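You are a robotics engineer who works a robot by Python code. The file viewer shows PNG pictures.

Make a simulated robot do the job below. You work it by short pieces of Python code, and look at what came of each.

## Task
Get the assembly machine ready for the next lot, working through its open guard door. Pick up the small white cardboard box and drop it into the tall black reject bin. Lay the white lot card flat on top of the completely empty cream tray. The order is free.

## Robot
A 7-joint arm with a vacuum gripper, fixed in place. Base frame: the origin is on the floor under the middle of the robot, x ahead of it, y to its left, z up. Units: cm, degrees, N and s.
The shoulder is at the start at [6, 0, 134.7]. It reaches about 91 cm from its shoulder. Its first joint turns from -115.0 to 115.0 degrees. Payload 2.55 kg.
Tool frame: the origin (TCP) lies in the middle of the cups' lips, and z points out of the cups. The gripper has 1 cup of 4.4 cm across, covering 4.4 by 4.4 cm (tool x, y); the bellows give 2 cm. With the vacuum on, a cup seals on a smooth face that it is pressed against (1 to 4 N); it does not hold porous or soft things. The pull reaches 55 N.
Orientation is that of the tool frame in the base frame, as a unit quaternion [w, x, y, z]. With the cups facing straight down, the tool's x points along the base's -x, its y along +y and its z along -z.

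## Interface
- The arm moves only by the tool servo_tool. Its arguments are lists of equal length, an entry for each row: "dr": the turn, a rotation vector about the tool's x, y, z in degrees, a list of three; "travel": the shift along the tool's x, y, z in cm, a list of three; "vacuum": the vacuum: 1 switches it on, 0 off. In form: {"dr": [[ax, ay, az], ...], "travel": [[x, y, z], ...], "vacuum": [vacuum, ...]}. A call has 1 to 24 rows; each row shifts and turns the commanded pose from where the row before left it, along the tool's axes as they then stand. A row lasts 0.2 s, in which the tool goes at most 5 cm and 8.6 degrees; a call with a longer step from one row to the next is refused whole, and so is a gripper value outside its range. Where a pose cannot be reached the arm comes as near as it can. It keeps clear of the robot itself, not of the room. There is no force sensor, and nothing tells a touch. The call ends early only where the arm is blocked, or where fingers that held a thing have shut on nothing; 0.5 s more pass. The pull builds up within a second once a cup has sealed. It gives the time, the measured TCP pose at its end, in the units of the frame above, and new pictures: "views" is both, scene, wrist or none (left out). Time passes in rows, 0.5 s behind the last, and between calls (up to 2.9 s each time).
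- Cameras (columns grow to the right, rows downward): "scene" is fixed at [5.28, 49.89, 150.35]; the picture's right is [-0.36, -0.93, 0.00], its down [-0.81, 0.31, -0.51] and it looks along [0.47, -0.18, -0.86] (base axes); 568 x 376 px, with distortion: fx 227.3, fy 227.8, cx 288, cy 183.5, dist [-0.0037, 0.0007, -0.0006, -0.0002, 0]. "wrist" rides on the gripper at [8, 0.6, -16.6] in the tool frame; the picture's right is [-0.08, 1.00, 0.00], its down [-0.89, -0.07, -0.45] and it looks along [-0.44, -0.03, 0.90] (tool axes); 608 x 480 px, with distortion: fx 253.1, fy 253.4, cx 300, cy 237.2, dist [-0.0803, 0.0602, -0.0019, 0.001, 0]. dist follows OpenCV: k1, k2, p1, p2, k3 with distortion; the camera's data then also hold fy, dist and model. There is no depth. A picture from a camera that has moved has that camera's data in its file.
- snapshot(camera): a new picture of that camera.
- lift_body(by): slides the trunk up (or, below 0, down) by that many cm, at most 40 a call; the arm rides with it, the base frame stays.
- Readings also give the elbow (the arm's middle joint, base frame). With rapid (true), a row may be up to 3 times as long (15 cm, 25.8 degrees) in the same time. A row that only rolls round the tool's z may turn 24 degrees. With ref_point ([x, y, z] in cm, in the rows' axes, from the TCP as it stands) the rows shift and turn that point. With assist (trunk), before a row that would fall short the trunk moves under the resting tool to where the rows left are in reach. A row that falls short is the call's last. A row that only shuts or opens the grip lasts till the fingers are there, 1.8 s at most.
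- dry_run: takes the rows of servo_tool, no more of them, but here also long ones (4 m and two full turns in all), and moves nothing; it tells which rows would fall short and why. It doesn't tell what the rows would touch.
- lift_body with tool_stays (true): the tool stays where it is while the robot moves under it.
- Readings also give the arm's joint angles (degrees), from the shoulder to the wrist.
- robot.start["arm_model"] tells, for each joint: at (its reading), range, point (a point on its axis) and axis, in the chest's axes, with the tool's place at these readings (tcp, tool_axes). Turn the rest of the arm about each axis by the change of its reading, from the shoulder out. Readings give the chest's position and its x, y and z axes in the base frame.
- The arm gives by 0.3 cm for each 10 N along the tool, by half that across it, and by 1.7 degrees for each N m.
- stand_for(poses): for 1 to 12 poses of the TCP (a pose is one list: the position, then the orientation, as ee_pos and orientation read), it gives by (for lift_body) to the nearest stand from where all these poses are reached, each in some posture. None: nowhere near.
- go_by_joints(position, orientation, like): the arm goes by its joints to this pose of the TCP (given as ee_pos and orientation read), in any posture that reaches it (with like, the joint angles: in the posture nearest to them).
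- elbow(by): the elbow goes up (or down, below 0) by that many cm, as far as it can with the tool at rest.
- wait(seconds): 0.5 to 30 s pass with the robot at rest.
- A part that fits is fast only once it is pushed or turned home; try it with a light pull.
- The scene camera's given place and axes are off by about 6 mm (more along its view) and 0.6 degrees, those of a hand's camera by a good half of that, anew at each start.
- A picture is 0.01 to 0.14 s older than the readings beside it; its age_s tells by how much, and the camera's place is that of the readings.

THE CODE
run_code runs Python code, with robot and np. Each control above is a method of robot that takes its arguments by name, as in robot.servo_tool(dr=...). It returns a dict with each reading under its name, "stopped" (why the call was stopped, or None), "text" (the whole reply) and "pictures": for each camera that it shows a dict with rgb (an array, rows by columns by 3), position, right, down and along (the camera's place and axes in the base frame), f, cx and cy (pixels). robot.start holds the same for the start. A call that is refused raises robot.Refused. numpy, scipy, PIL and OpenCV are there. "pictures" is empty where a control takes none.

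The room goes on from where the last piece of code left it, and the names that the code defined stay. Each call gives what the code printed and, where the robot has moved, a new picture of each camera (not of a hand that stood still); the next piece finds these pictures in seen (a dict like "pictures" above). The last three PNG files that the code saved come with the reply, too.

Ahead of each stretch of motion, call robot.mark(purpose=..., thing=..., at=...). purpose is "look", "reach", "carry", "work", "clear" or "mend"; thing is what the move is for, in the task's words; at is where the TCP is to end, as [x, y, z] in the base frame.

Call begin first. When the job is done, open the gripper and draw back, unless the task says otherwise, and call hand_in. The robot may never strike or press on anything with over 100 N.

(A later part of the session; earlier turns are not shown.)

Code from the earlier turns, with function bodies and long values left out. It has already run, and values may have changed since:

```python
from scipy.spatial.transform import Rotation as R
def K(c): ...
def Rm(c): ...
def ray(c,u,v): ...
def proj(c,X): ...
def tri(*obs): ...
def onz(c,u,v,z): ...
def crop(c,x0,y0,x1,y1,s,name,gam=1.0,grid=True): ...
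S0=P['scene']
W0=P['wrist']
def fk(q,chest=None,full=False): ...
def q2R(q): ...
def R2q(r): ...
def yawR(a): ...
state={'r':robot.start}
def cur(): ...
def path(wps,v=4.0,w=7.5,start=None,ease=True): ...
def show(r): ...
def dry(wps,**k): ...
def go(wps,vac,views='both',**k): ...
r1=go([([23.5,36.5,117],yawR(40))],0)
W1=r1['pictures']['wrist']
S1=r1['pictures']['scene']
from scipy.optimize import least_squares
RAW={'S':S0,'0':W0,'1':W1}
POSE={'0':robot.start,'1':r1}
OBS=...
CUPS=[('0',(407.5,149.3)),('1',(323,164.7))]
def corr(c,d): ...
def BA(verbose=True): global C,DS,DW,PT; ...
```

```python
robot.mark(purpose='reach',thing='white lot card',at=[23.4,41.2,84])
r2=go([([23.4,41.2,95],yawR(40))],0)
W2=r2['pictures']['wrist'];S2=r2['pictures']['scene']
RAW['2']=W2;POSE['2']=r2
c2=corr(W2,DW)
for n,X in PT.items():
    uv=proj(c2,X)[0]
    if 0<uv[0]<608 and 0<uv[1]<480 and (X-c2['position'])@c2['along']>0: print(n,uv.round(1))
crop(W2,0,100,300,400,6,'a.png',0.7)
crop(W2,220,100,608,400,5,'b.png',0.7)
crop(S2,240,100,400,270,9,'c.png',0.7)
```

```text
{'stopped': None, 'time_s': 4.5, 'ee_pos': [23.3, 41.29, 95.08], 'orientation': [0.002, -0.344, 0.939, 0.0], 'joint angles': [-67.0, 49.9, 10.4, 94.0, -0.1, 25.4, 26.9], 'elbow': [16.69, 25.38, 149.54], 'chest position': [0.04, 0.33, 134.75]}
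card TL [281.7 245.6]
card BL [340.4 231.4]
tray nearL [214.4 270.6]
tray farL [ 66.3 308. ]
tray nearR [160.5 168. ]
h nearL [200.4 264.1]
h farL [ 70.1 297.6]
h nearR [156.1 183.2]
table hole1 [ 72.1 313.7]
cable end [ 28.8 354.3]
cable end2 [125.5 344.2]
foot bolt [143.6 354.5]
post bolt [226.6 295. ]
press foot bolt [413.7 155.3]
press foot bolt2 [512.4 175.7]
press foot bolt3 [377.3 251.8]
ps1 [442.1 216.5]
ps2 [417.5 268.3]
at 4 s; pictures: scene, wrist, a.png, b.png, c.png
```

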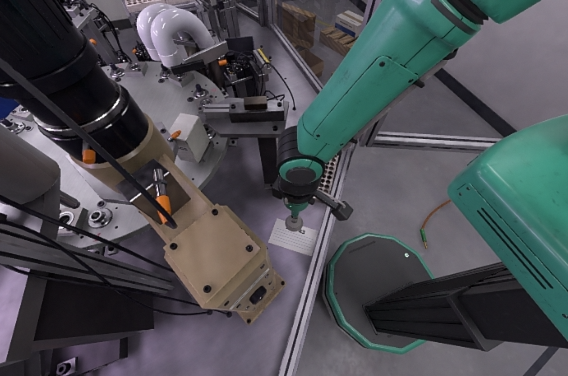

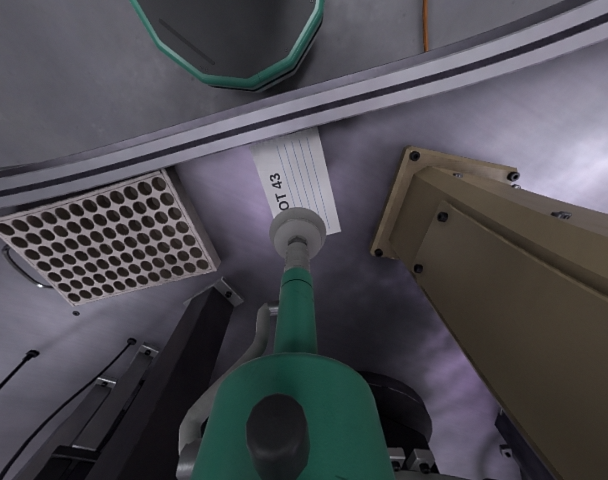

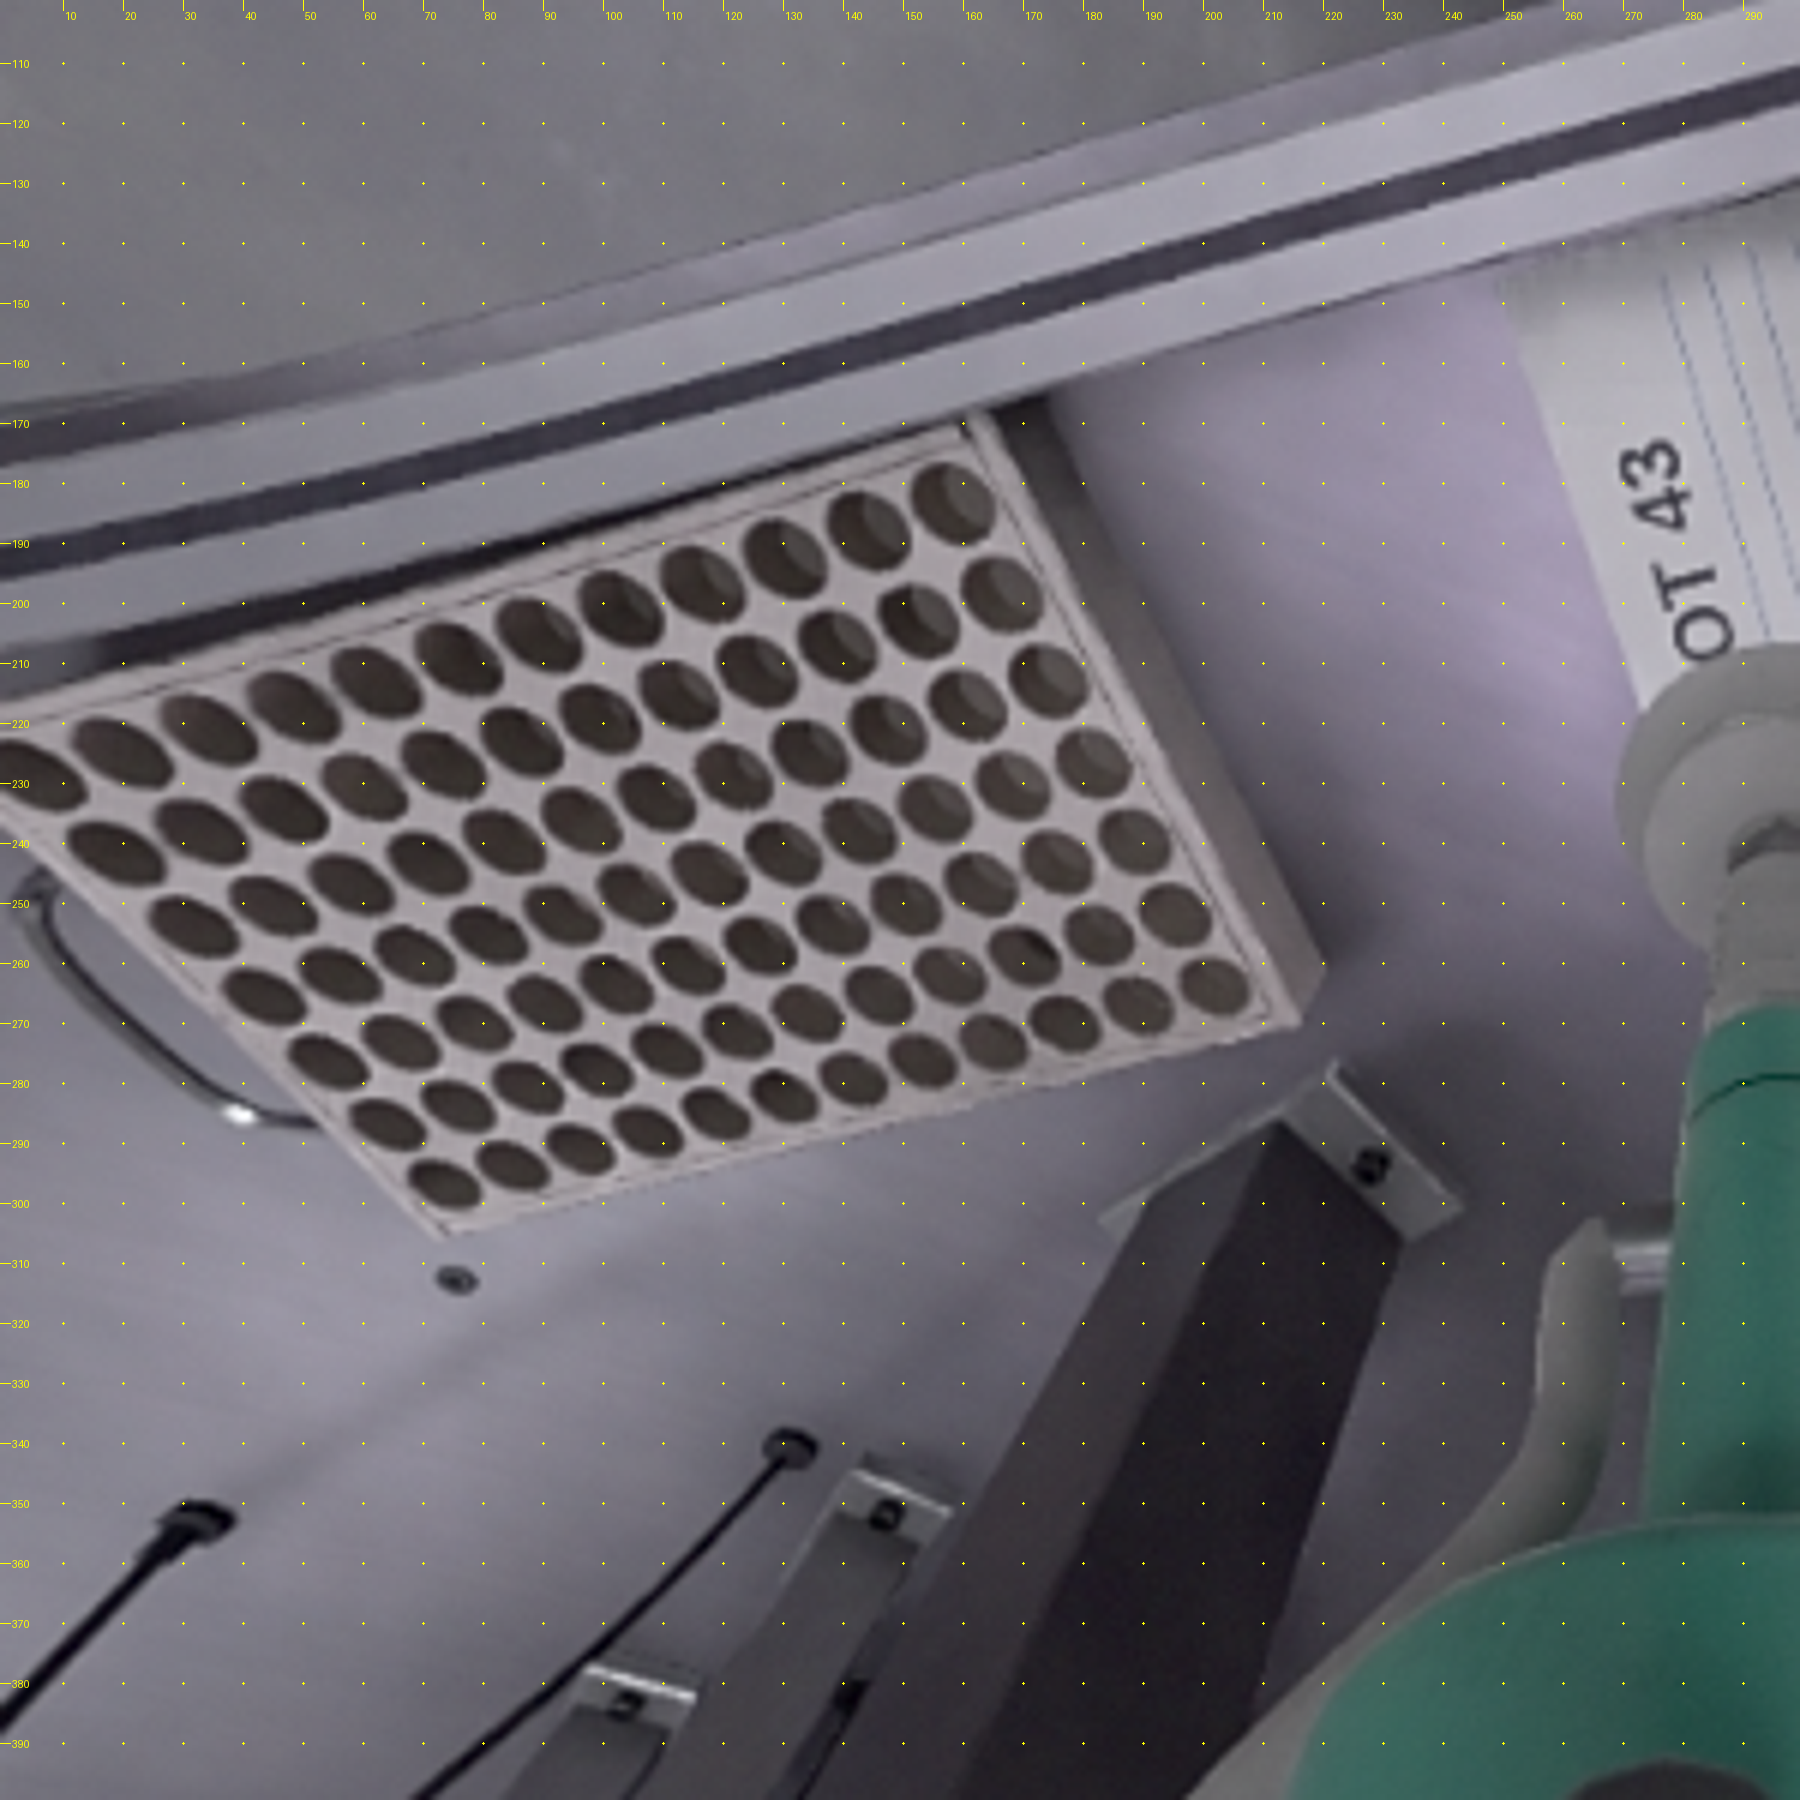

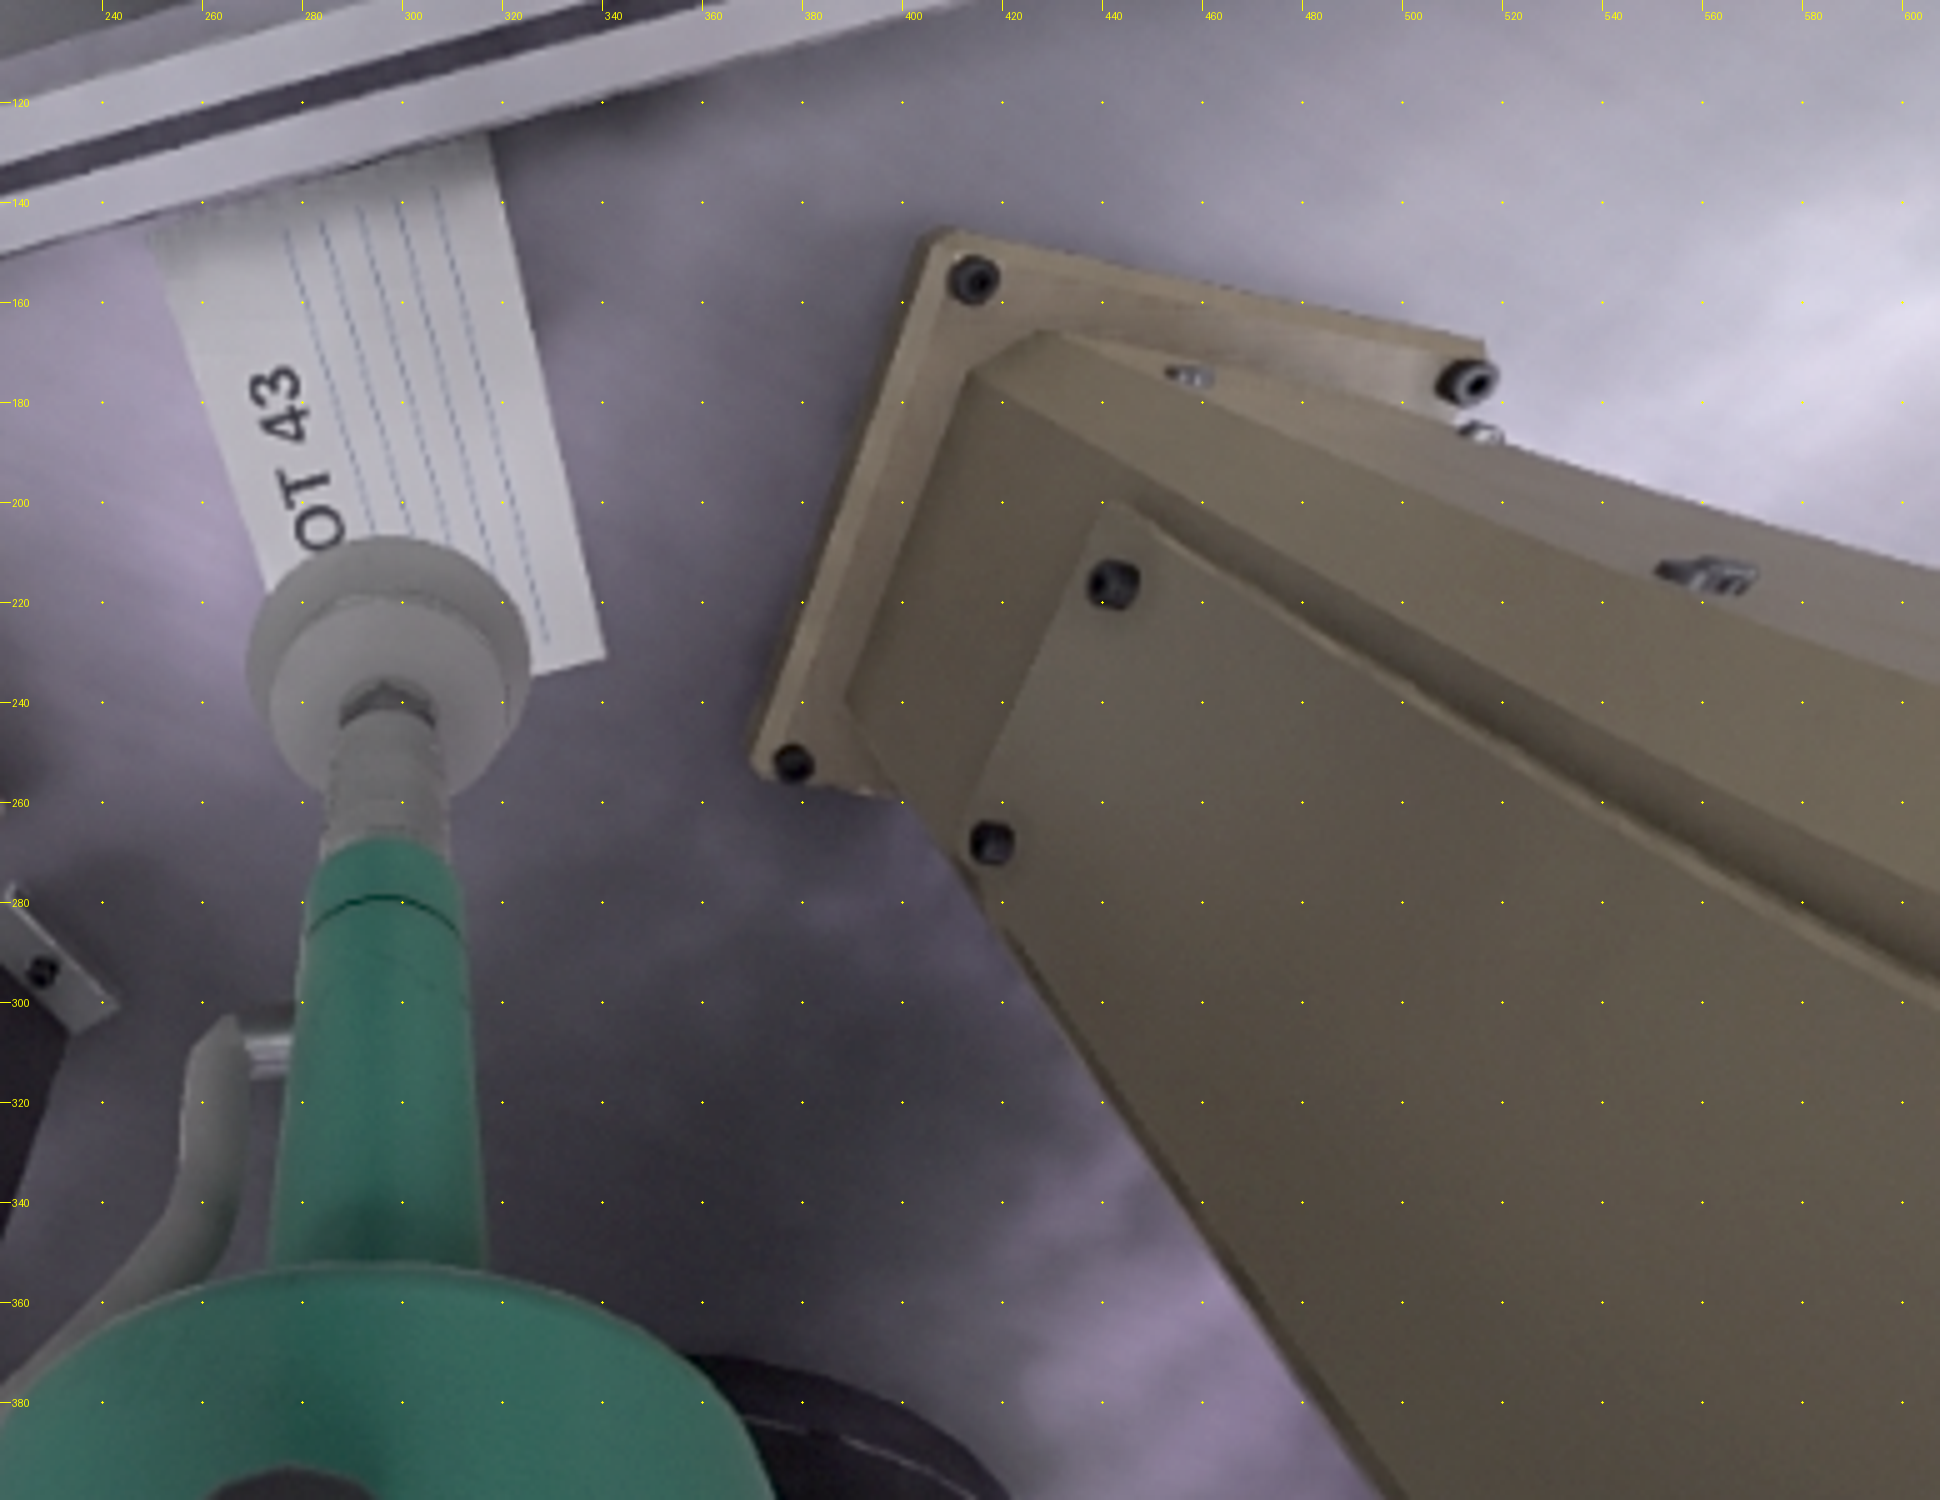

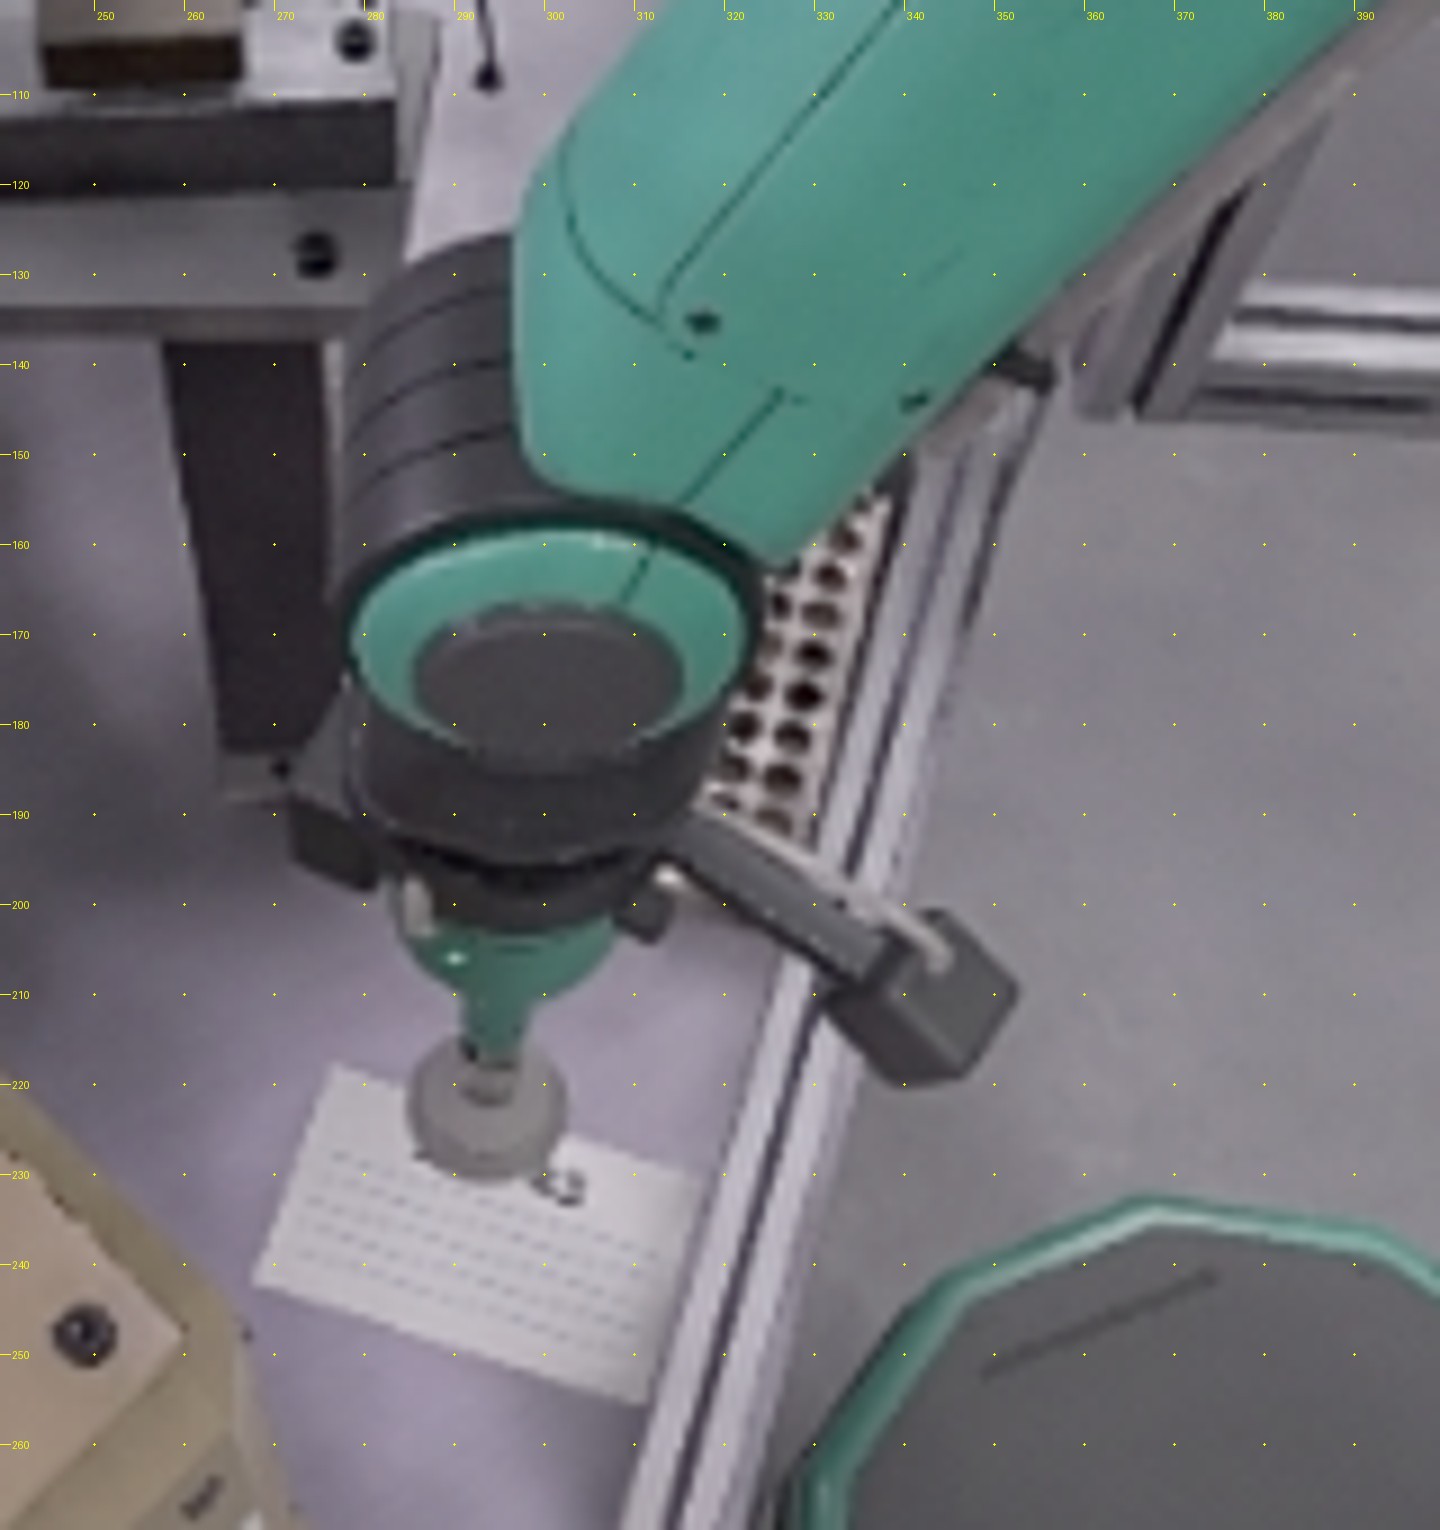

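```python
for n,uv in {'card BL':(340.9,231),'tray nearL':(216.3,270.2),'tray farL':(72.5,306.8),'h nearL':(201.8,264),'h farL':(73.5,296.7),'h nearR':(158.2,183.3),'h farR':(5,228.7),'table hole1':(75.5,312.7),'cable end':(32.3,352.8),'cable end2':(131.2,340.8),'foot bolt':(147.2,351.8),'post bolt':(228,293.9),'press foot bolt':(414.5,155.5),'press foot bolt2':(513,175.9),'press foot bolt3':(378.1,252),'ps1':(442.2,216.4),'ps2':(417.9,268.1)}.items(): OBS[n]['2']=uv
CUPS.append(('2',(293.7,222.5)))
BA()
for k,uvs in {'2':[(248,146),(317,126.5),(340.9,231)],'S':[(317.5,230.3),(311.5,255.7)]}.items(): print([onz(C[k],*uv,PT['card BL'][2]) for uv in uvs])
for z in (85,86,87,88,89):
    print(z,[ (onz(C[k],*uv,z)[:2]@np.array([.63,.777])).round(2) for k,uv in [('2',(250,143)),('2',(340,120)),('0',(331,173.5)),('0',(355,144)),('S',(311.5,255.7)),('S',(327.5,201))]])
```

```text
scene [-0.32  0.81  1.75  0.29 -0.38 -0.05] wrist [ 0.14 -0.01 -1.21  0.21 -0.16  0.23] cost 31.053613763561884 125
[[ 0.03  0.04 -0.02 -0.02 -0.07  0.03]
 [-0.01 -0.02  0.03  0.02 -0.02  0.  ]
 [-0.01 -0.01 -0.01  0.01  0.08 -0.01]]
card TL [30.45 43.89 83.95] [0.15 0.14 0.3 ] {'S': 0.2, '0': 0.2, '1': 0.2}
card BL [24.46 48.71 83.9 ] [0.14 0.14 0.29] {'S': 0.1, '0': 0.3, '1': 0.2, '2': 0.1}
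tray nearL [37.49 38.47 86.02] [0.19 0.13 0.3 ] {'S': 0.2, '0': 0.2, '1': 0.1, '2': 0.1}
tray farR [46.91 14.1  86.06] [0.4  0.25 0.58] {'S': 0.2, '0': 0.2, '1': 0.1}
tray farL [55.19 24.74 86.09] [0.28 0.2  0.3 ] {'S': 0.6, '1': 0.4, '2': 0.4}
tray nearR [29.27 27.8  86.02] [0.19 0.12 0.45] {'S': 0.4, '0': 0.4, '1': 0.2}
h nearL [37.78 36.54 85.97] [0.19 0.13 0.3 ] {'S': 0.2, '0': 0.1, '1': 0.2, '2': 0.1}
h farR [46.84 15.81 85.87] [0.23 0.17 0.27] {'S': 0.1, '0': 0.0, '1': 0.2, '2': 0.1}
h farL [53.47 24.35 85.92] [0.26 0.19 0.29] {'S': 0.2, '1': 0.1, '2': 0.0}
h nearR [31.08 28.01 86.05] [0.18 0.13 0.32] {'S': 0.1, '1': 0.1, '2': 0.1}
table hole1 [59.46 24.49 83.88] [0.28 0.22 0.29] {'S': 0.1, '1': 0.0, '2': 0.1}
table hole2 [91.68 18.01 83.92] [0.49 0.36 0.32] {'S': 0.1, '1': 0.0}
cable end [72.2  21.52 83.9 ] [0.37 0.27 0.34] {'S': 0.2, '1': 0.2, '2': 0.1}
cable end2 [60.49 33.54 84.02] [0.3  0.22 0.32] {'0': 0.1, '1': 0.2, '2': 0.1}
foot bolt [60.26 36.7  84.85] [0.3  0.22 0.32] {'0': 0.2, '1': 0.1, '2': 0.1}
post bolt [41.34 41.84 84.56] [0.24 0.15 0.33] {'S': 0.2, '0': 0.2, '2': 0.1}
plate bolt [ 40.34  39.69 110.68] [0.2  0.13 0.24] {'S': 0.0, '0': 0.1, '1': 0.1}
blk bolt R [ 43.94  37.26 113.63] [0.23 0.14 0.23] {'S': 0.1, '0': 0.3, '1': 0.3}
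blk bolt L [ 46.85  47.01 113.7 ] [0.24 0.17 0.24] {'S': 0.2, '0': 0.1}
plate near c [ 38.35  38.41 110.41] [0.19 0.12 0.24] {'S': 0.2, '0': 0.4, '1': 0.4}
plate far c [ 47.91  33.46 110.23] [0.27 0.15 0.26] {'S': 0.3, '0': 0.2, '1': 0.3}
box top near R [ 40.85  58.16 113.77] [0.22 0.18 0.23] {'S': 0.7, '0': 0.5}
box top far R [ 46.85  54.6  113.39] [0.25 0.19 0.23] {'S': 0.1, '0': 0.1}
box top far L [ 49.17  58.07 113.55] [0.26 0.21 0.23] {'S': 0.1, '0': 0.1}
box bot near R [ 40.94  58.24 105.73] [0.21 0.19 0.25] {'S': 0.5, '0': 0.3, '1': 0.4}
orange tip [ 39.49  57.85 117.41] [0.21 0.18 0.21] {'S': 0.1, '0': 0.1}
press foot bolt [12.69 48.6  85.59] [0.13 0.13 0.28] {'S': 0.1, '0': 0.1, '1': 0.1, '2': 0.1}
press foot bolt2 [ 7.78 58.94 85.65] [0.15 0.15 0.26] {'S': 0.2, '0': 0.2, '1': 0.1, '2': 0.1}
press foot bolt3 [23.5  53.76 85.4 ] [0.17 0.25 0.45] {'0': 0.1, '1': 0.0, '2': 0.1}
ps1 [15.74 50.05 94.26] [0.12 0.16 0.28] {'0': 0.1, '1': 0.0, '2': 0.0}
ps2 [20.27 52.17 94.3 ] [0.13 0.17 0.27] {'0': 0.0, '1': 0.1, '2': 0.0}
ps3 [ 15.73  50.1  111.28] [0.12 0.19 0.31] {'0': 0.1, '1': 0.1}
ps4 [ 20.28  52.24 111.3 ] [0.14 0.26 0.35] {'0': 0.1, '1': 0.1}
pt1 [ 13.82  51.88 120.8 ] [0.12 0.13 0.19] {'S': 0.2, '1': 0.1}
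pt2 [ 19.98  54.78 120.8 ] [0.14 0.14 0.19] {'S': 0.0, '1': 0.0}
pt3 [ 17.34  60.39 120.87] [0.15 0.15 0.19] {'S': 0.1, '1': 0.1}
orange2 [ 72.01  44.87 108.75] [0.46 0.27 0.31] {'S': 0.3, '0': 0.2}
plate top [ 70.73  55.02 112.23] [0.42 0.29 0.28] {'S': 0.2, '0': 0.1}
pin [ 66.29  53.46 107.29] [0.39 0.27 0.3 ] {'S': 0.3, '0': 0.2}
dial hole [ 38.51  60.58 103.88] [0.2  0.19 0.25] {'S': 0.2, '0': 0.2, '1': 0.0}
dial hole2 [ 47.    53.13 103.89] [0.26 0.19 0.28] {'S': 0.2, '0': 0.1}
dial hole3 [ 35.49  66.86 103.03] [0.51 0.8  0.77] {'0': 0.0, '1': 0.0}
dial hole4 [ 42.73  63.88 103.22] [0.99 1.14 1.16] {'0': 0.0, '1': 0.0}
binFL [ 92.49  40.29 104.54] [0.73 0.36 0.38] {'S': 0.5, '1': 0.2}
binFR [ 91.72  30.55 103.95] [0.78 0.35 0.41] {'S': 0.2, '1': 0.1}
brass [ 70.19  43.3  106.26] [0.42 0.26 0.3 ] {'S': 0.4, '1': 0.0, '0': 0.3}
shelf L [ 68.91  44.04 103.78] [0.45 0.26 0.34] {'S': 0.0, '1': 0.0}
[array([22.51, 33.88, 83.9 ]), array([16.55, 38.78, 83.9 ]), array([24.45, 48.7 , 83.9 ])]
[array([22.44, 33.96, 83.9 ]), array([16.42, 38.58, 83.9 ])]
85 [np.float64(40.21), np.float64(40.47), np.float64(40.58), np.float64(40.93), np.float64(40.36), np.float64(39.91)]
86 [np.float64(40.14), np.float64(40.4), np.float64(40.35), np.float64(40.69), np.float64(40.39), np.float64(39.95)]
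87 [np.float64(40.08), np.float64(40.33), np.float64(40.12), np.float64(40.46), np.float64(40.42), np.float64(40.0)]
88 [np.float64(40.02), np.float64(40.26), np.float64(39.89), np.float64(40.22), np.float64(40.45), np.float64(40.04)]
89 [np.float64(39.96), np.float64(40.19), np.float64(39.66), np.float64(39.98), np.float64(40.49), np.float64(40.08)]
at 4 s; pictures: none, as the robot has not moved
```

```python
print('door post',[onz(C['S'],*uv,84) for uv in [(338,126),(342,131)]],[onz(C['S'],*uv,87) for uv in [(346,134),(354,135)]],[onz(C['1'],*uv,87) for uv in [(113,198),(108,186),(113,212)]])
robot.mark(purpose='reach',thing='white lot card',at=[23.5,41.3,83.0])
dr,tr,_,_=path([([23.5,41.3,85.0],yawR(40))],v=3.5)
vac=[0]*len(dr)
for d in (1.0,0.7,0.3): dr.append([0,0,0]);tr.append([0,0,d]);vac.append(1)
r3=robot.servo_tool(dr=dr,travel=tr,vacuum=vac,views='both');state['r']=r3;print(r3['text'])
crop(r3['pictures']['wrist'],200,120,400,340,6,'a.png',0.9)
```

```text
door post [array([57.15,  9.24, 84.  ]), array([54.33,  9.01, 84.  ])] [array([50.27, 10.25, 87.  ]), array([48.84,  7.8 , 87.  ])] [array([50.8 ,  9.82, 87.  ]), array([48.9 ,  8.28, 87.  ]), array([53.83, 10.72, 87.  ])]
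time_s: 6.4
ee_pos: [23.58, 41.23, 84.04]
orientation: [0.0, -0.339, 0.941, 0.003]
joint angles: [-66.6, 68.0, 12.2, 79.6, 0.8, 19.9, 26.1]
elbow: [18.05, 27.89, 139.74]
joints allow a turn about the tool's z of: [140.0, -200.0]
trunk travel left (down, up): [-89.9, 9.1]
chest position: [-0.08, -0.11, 134.67]
chest axes: [[1.0, -0.0002, 0.0012], [0.0002, 1.0, 0.0001], [-0.0012, -0.0001, 1.0]]
at 6 s; pictures: scene, wrist, a.png
```

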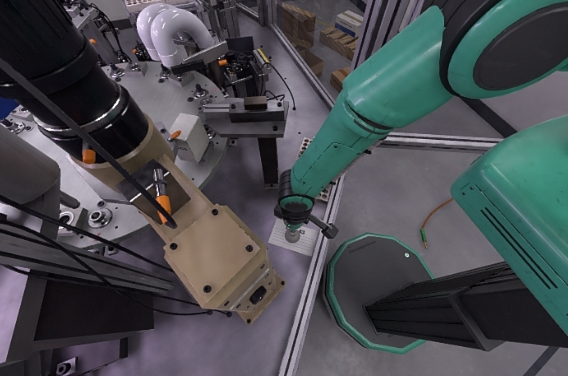

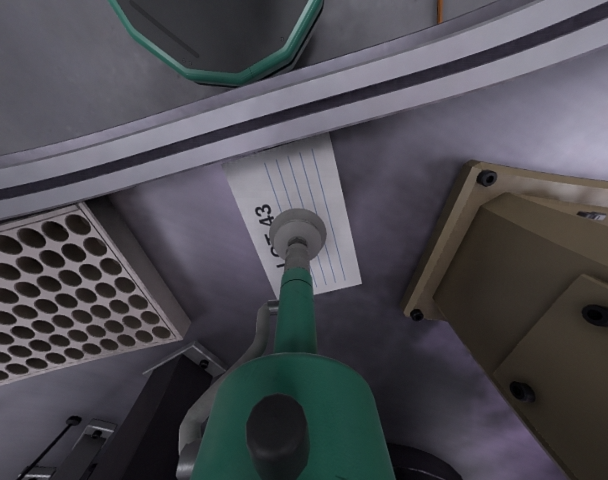

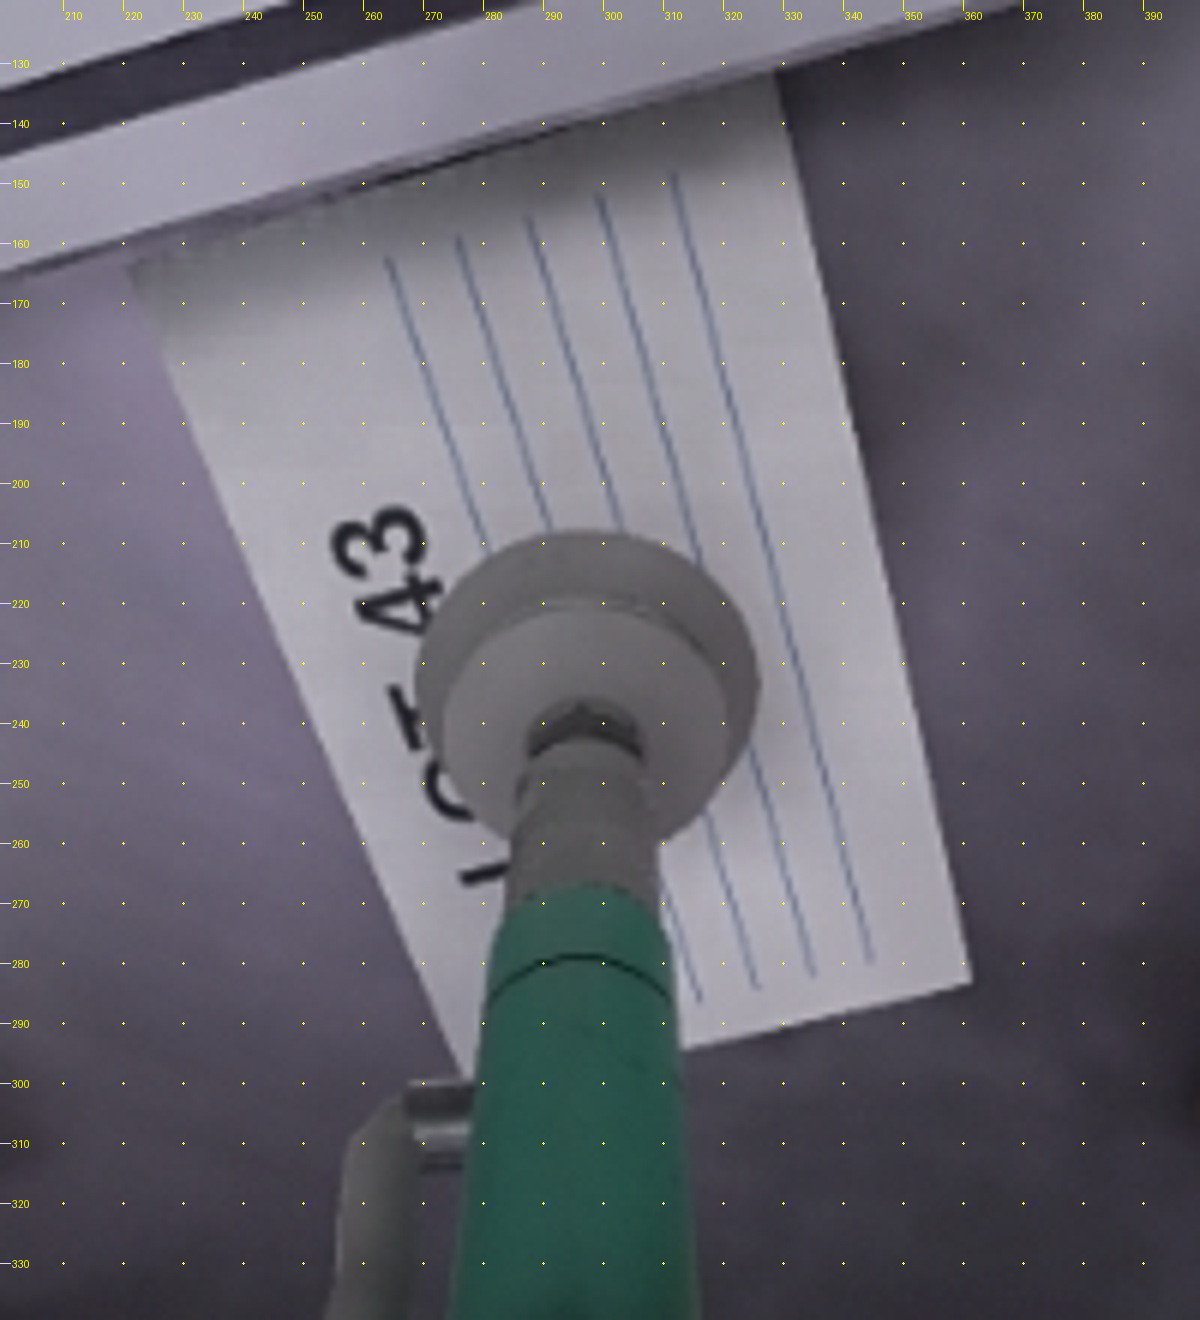

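```python
W3=r3['pictures']['wrist'];print(W3['position'],W2['position'],r3['stopped'])
c3=corr(W3,DW)
for n in ['card BL','tray nearL','h nearL','h nearR','post bolt','press foot bolt','press foot bolt3','ps1','ps2']: print(n,proj(c3,PT[n])[0].round(1))
sn=robot.snapshot(camera='wrist');print(sn['text'],sn.keys())
crop(sn['pictures']['wrist'],0,120,608,440,3,'a.png',0.7)
crop(sn['pictures']['wrist'],250,190,350,290,10,'b.png',0.7)
crop(W2,250,190,350,290,10,'c.png',0.7)
```

```text
[ 17.23  36.79 100.64] [ 16.85  36.58 111.65] None
card BL [360.4 281.9]
tray nearL [181.3 338.6]
h nearL [159.9 330.9]
h nearR [ 76.1 222.6]
post bolt [202.9 361.8]
press foot bolt [484.  175.9]
press foot bolt3 [414.4 311.7]
ps1 [596.9 311.2]
ps2 [519.3 388. ]
taken dict_keys(['stopped', 'text', 'taken', 'pictures'])
at 6 s; pictures: a.png, b.png, c.png
```

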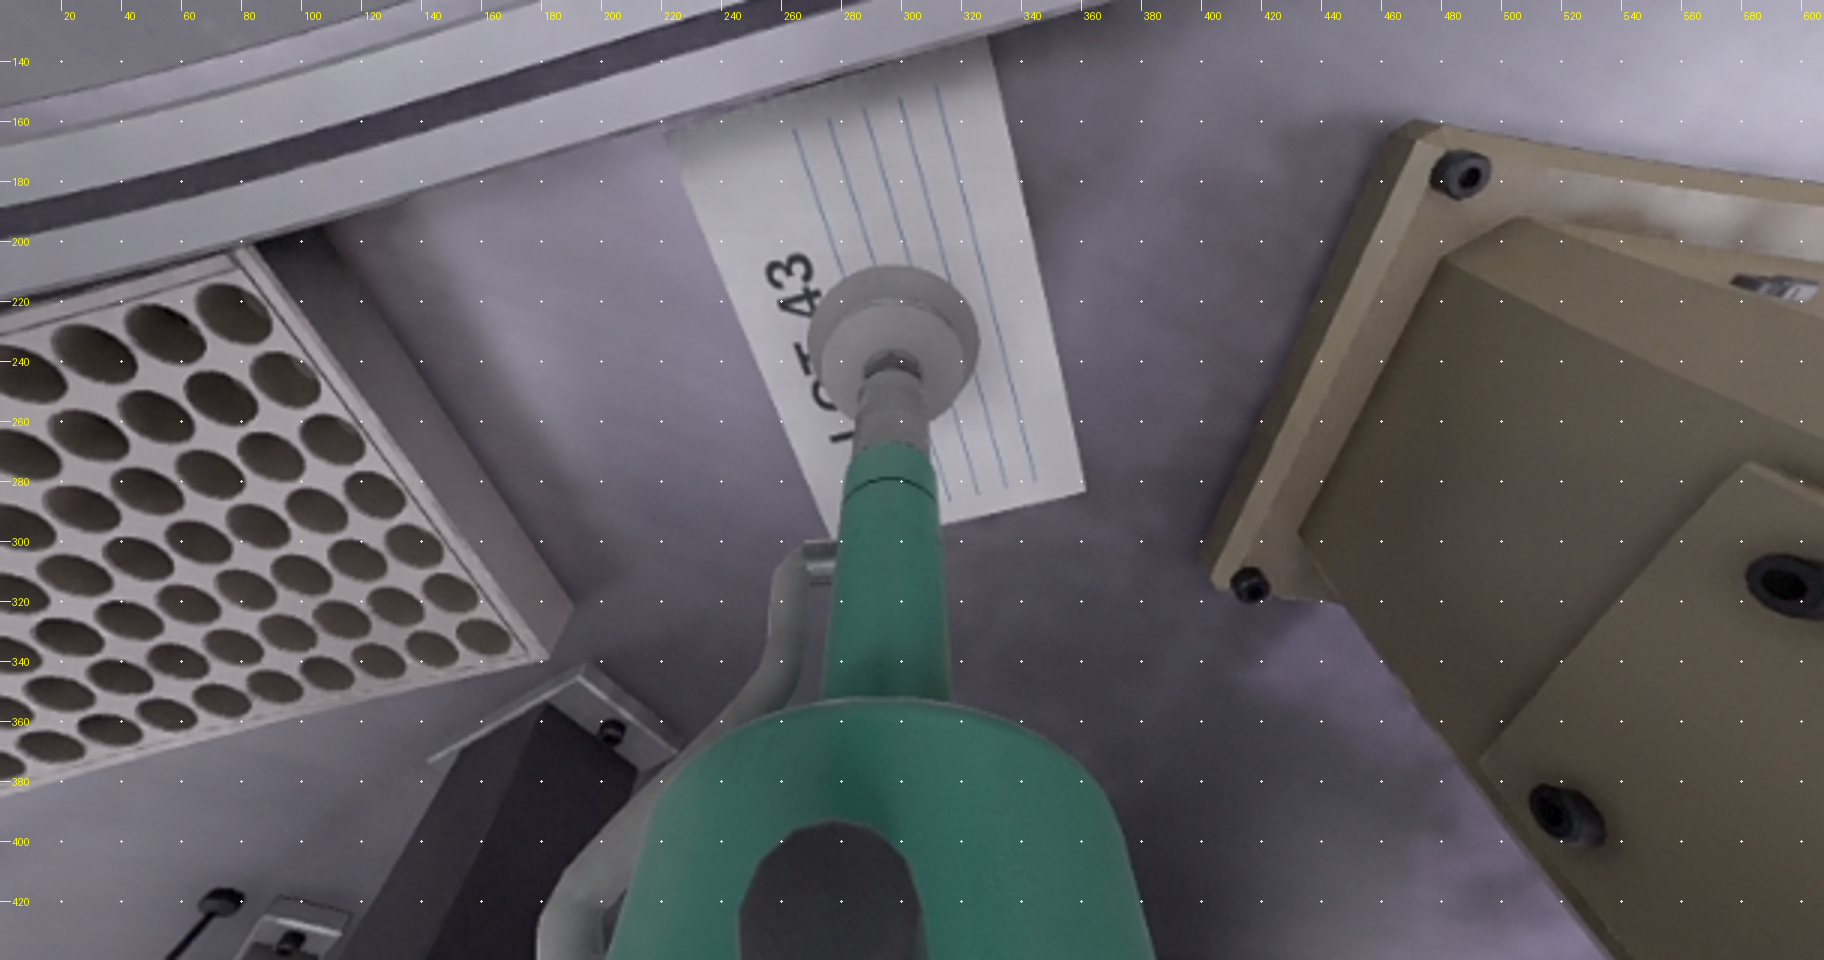

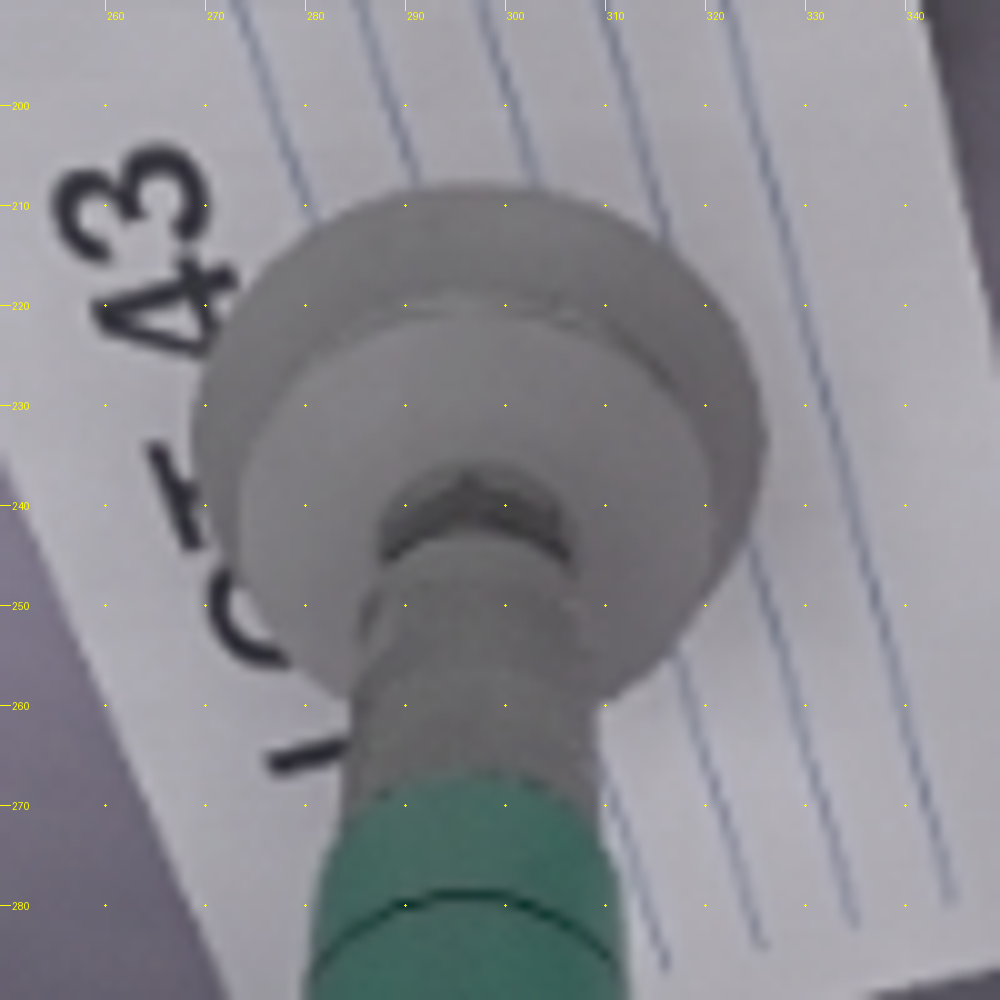

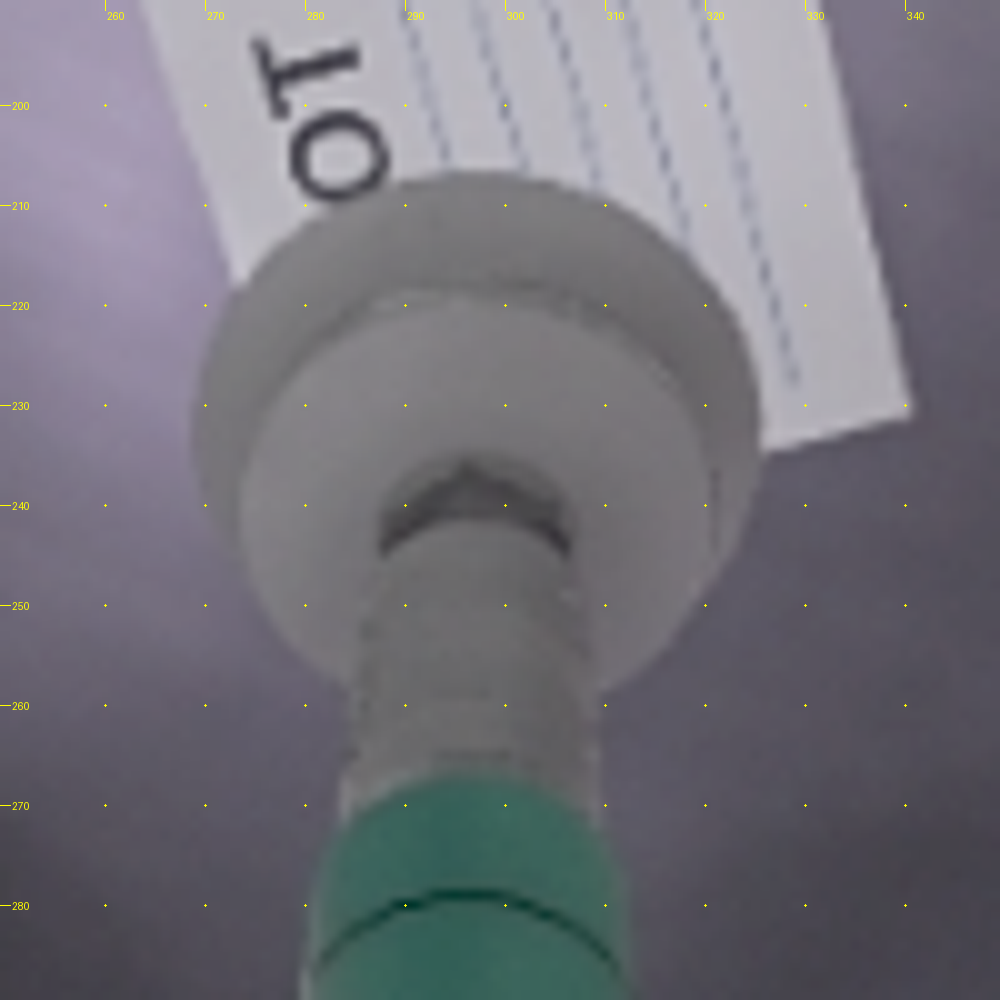

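```python
RAW['3']=W3;POSE['3']=r3
for n,uv in {'card BL':(361.6,283.2),'tray nearL':(182.5,339.2),'h nearL':(160.6,331.8),'h nearR':(77.5,224),'post bolt':(203.8,363.3),'press foot bolt':(486.6,177.7),'press foot bolt3':(416.2,314.2),'ps2':(521.8,391.3),'cable end2':(73.5,420),'foot bolt':(96.5,434)}.items(): OBS[n]['3']=uv
BA(False)
for n in ['card TL','card BL','tray nearL','tray nearR','tray farL','tray farR','h nearL','h nearR','h farL','h farR']: print(n,PT[n].round(2))
TC=np.mean([PT[n] for n in ['h nearL','h nearR','h farL','h farR']],0)
ta=PT['h farL']+PT['h farR']-PT['h nearL']-PT['h nearR'];ca=PT['card TL']-PT['card BL']
print(TC,np.degrees(np.arctan2(ta[1],ta[0])),np.degrees(np.arctan2(ca[1],ca[0])))
wps=[([24.1,41.9,87.5],yawR(40)),([25,41,92],yawR(43)),([31.8,32.5,93.5],yawR(85)),([41,27,92],yawR(126)),([TC[0],TC[1],89.5],yawR(131))]
d=dry(wps)
if 'every row' in d['text']:
    robot.mark(purpose='carry',thing='white lot card',at=[float(TC[0]),float(TC[1]),86.3])
    r4=go(wps,1)
    W4=r4['pictures']['wrist'];crop(W4,0,0,608,480,3,'a.png',0.7)
```

```text
scene [-0.23  0.8   1.77  0.28 -0.27 -0.08] wrist [ 0.12 -0.03 -1.22  0.28 -0.19  0.21] cost 33.76864502920439 145
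[[ 0.03  0.03 -0.02 -0.04 -0.1   0.02]
 [-0.01 -0.02  0.03  0.03 -0.04  0.01]
 [-0.    0.02 -0.02  0.04  0.03 -0.03]
 [-0.02 -0.04  0.   -0.01  0.09  0.02]]
card TL [30.46 43.93 84.02]
card BL [24.46 48.75 83.98]
tray nearL [37.55 38.52 85.98]
tray nearR [29.29 27.85 86.06]
tray farL [55.22 24.79 86.09]
tray farR [46.95 14.15 86.05]
h nearL [37.78 36.57 86.01]
h nearR [31.09 28.07 86.08]
h farL [53.51 24.4  85.91]
h farR [46.89 15.85 85.83]
[42.31912926 26.22166586 85.95813747] -37.730126657164796 -38.80855642073982
15 every row is in reach
{'stopped': None, 'time_s': 9.9, 'ee_pos': [42.46, 26.34, 88.37], 'orientation': [0.0, 0.911, -0.412, 0.002], 'joint angles': [-35.8, 59.3, 14.0, 84.4, -0.3, 22.0, -95.3], 'elbow': [29.99, 17.32, 143.82], 'chest position': [0.06, 0.26, 134.58]}
at 10 s; pictures: scene, wrist, a.png
```

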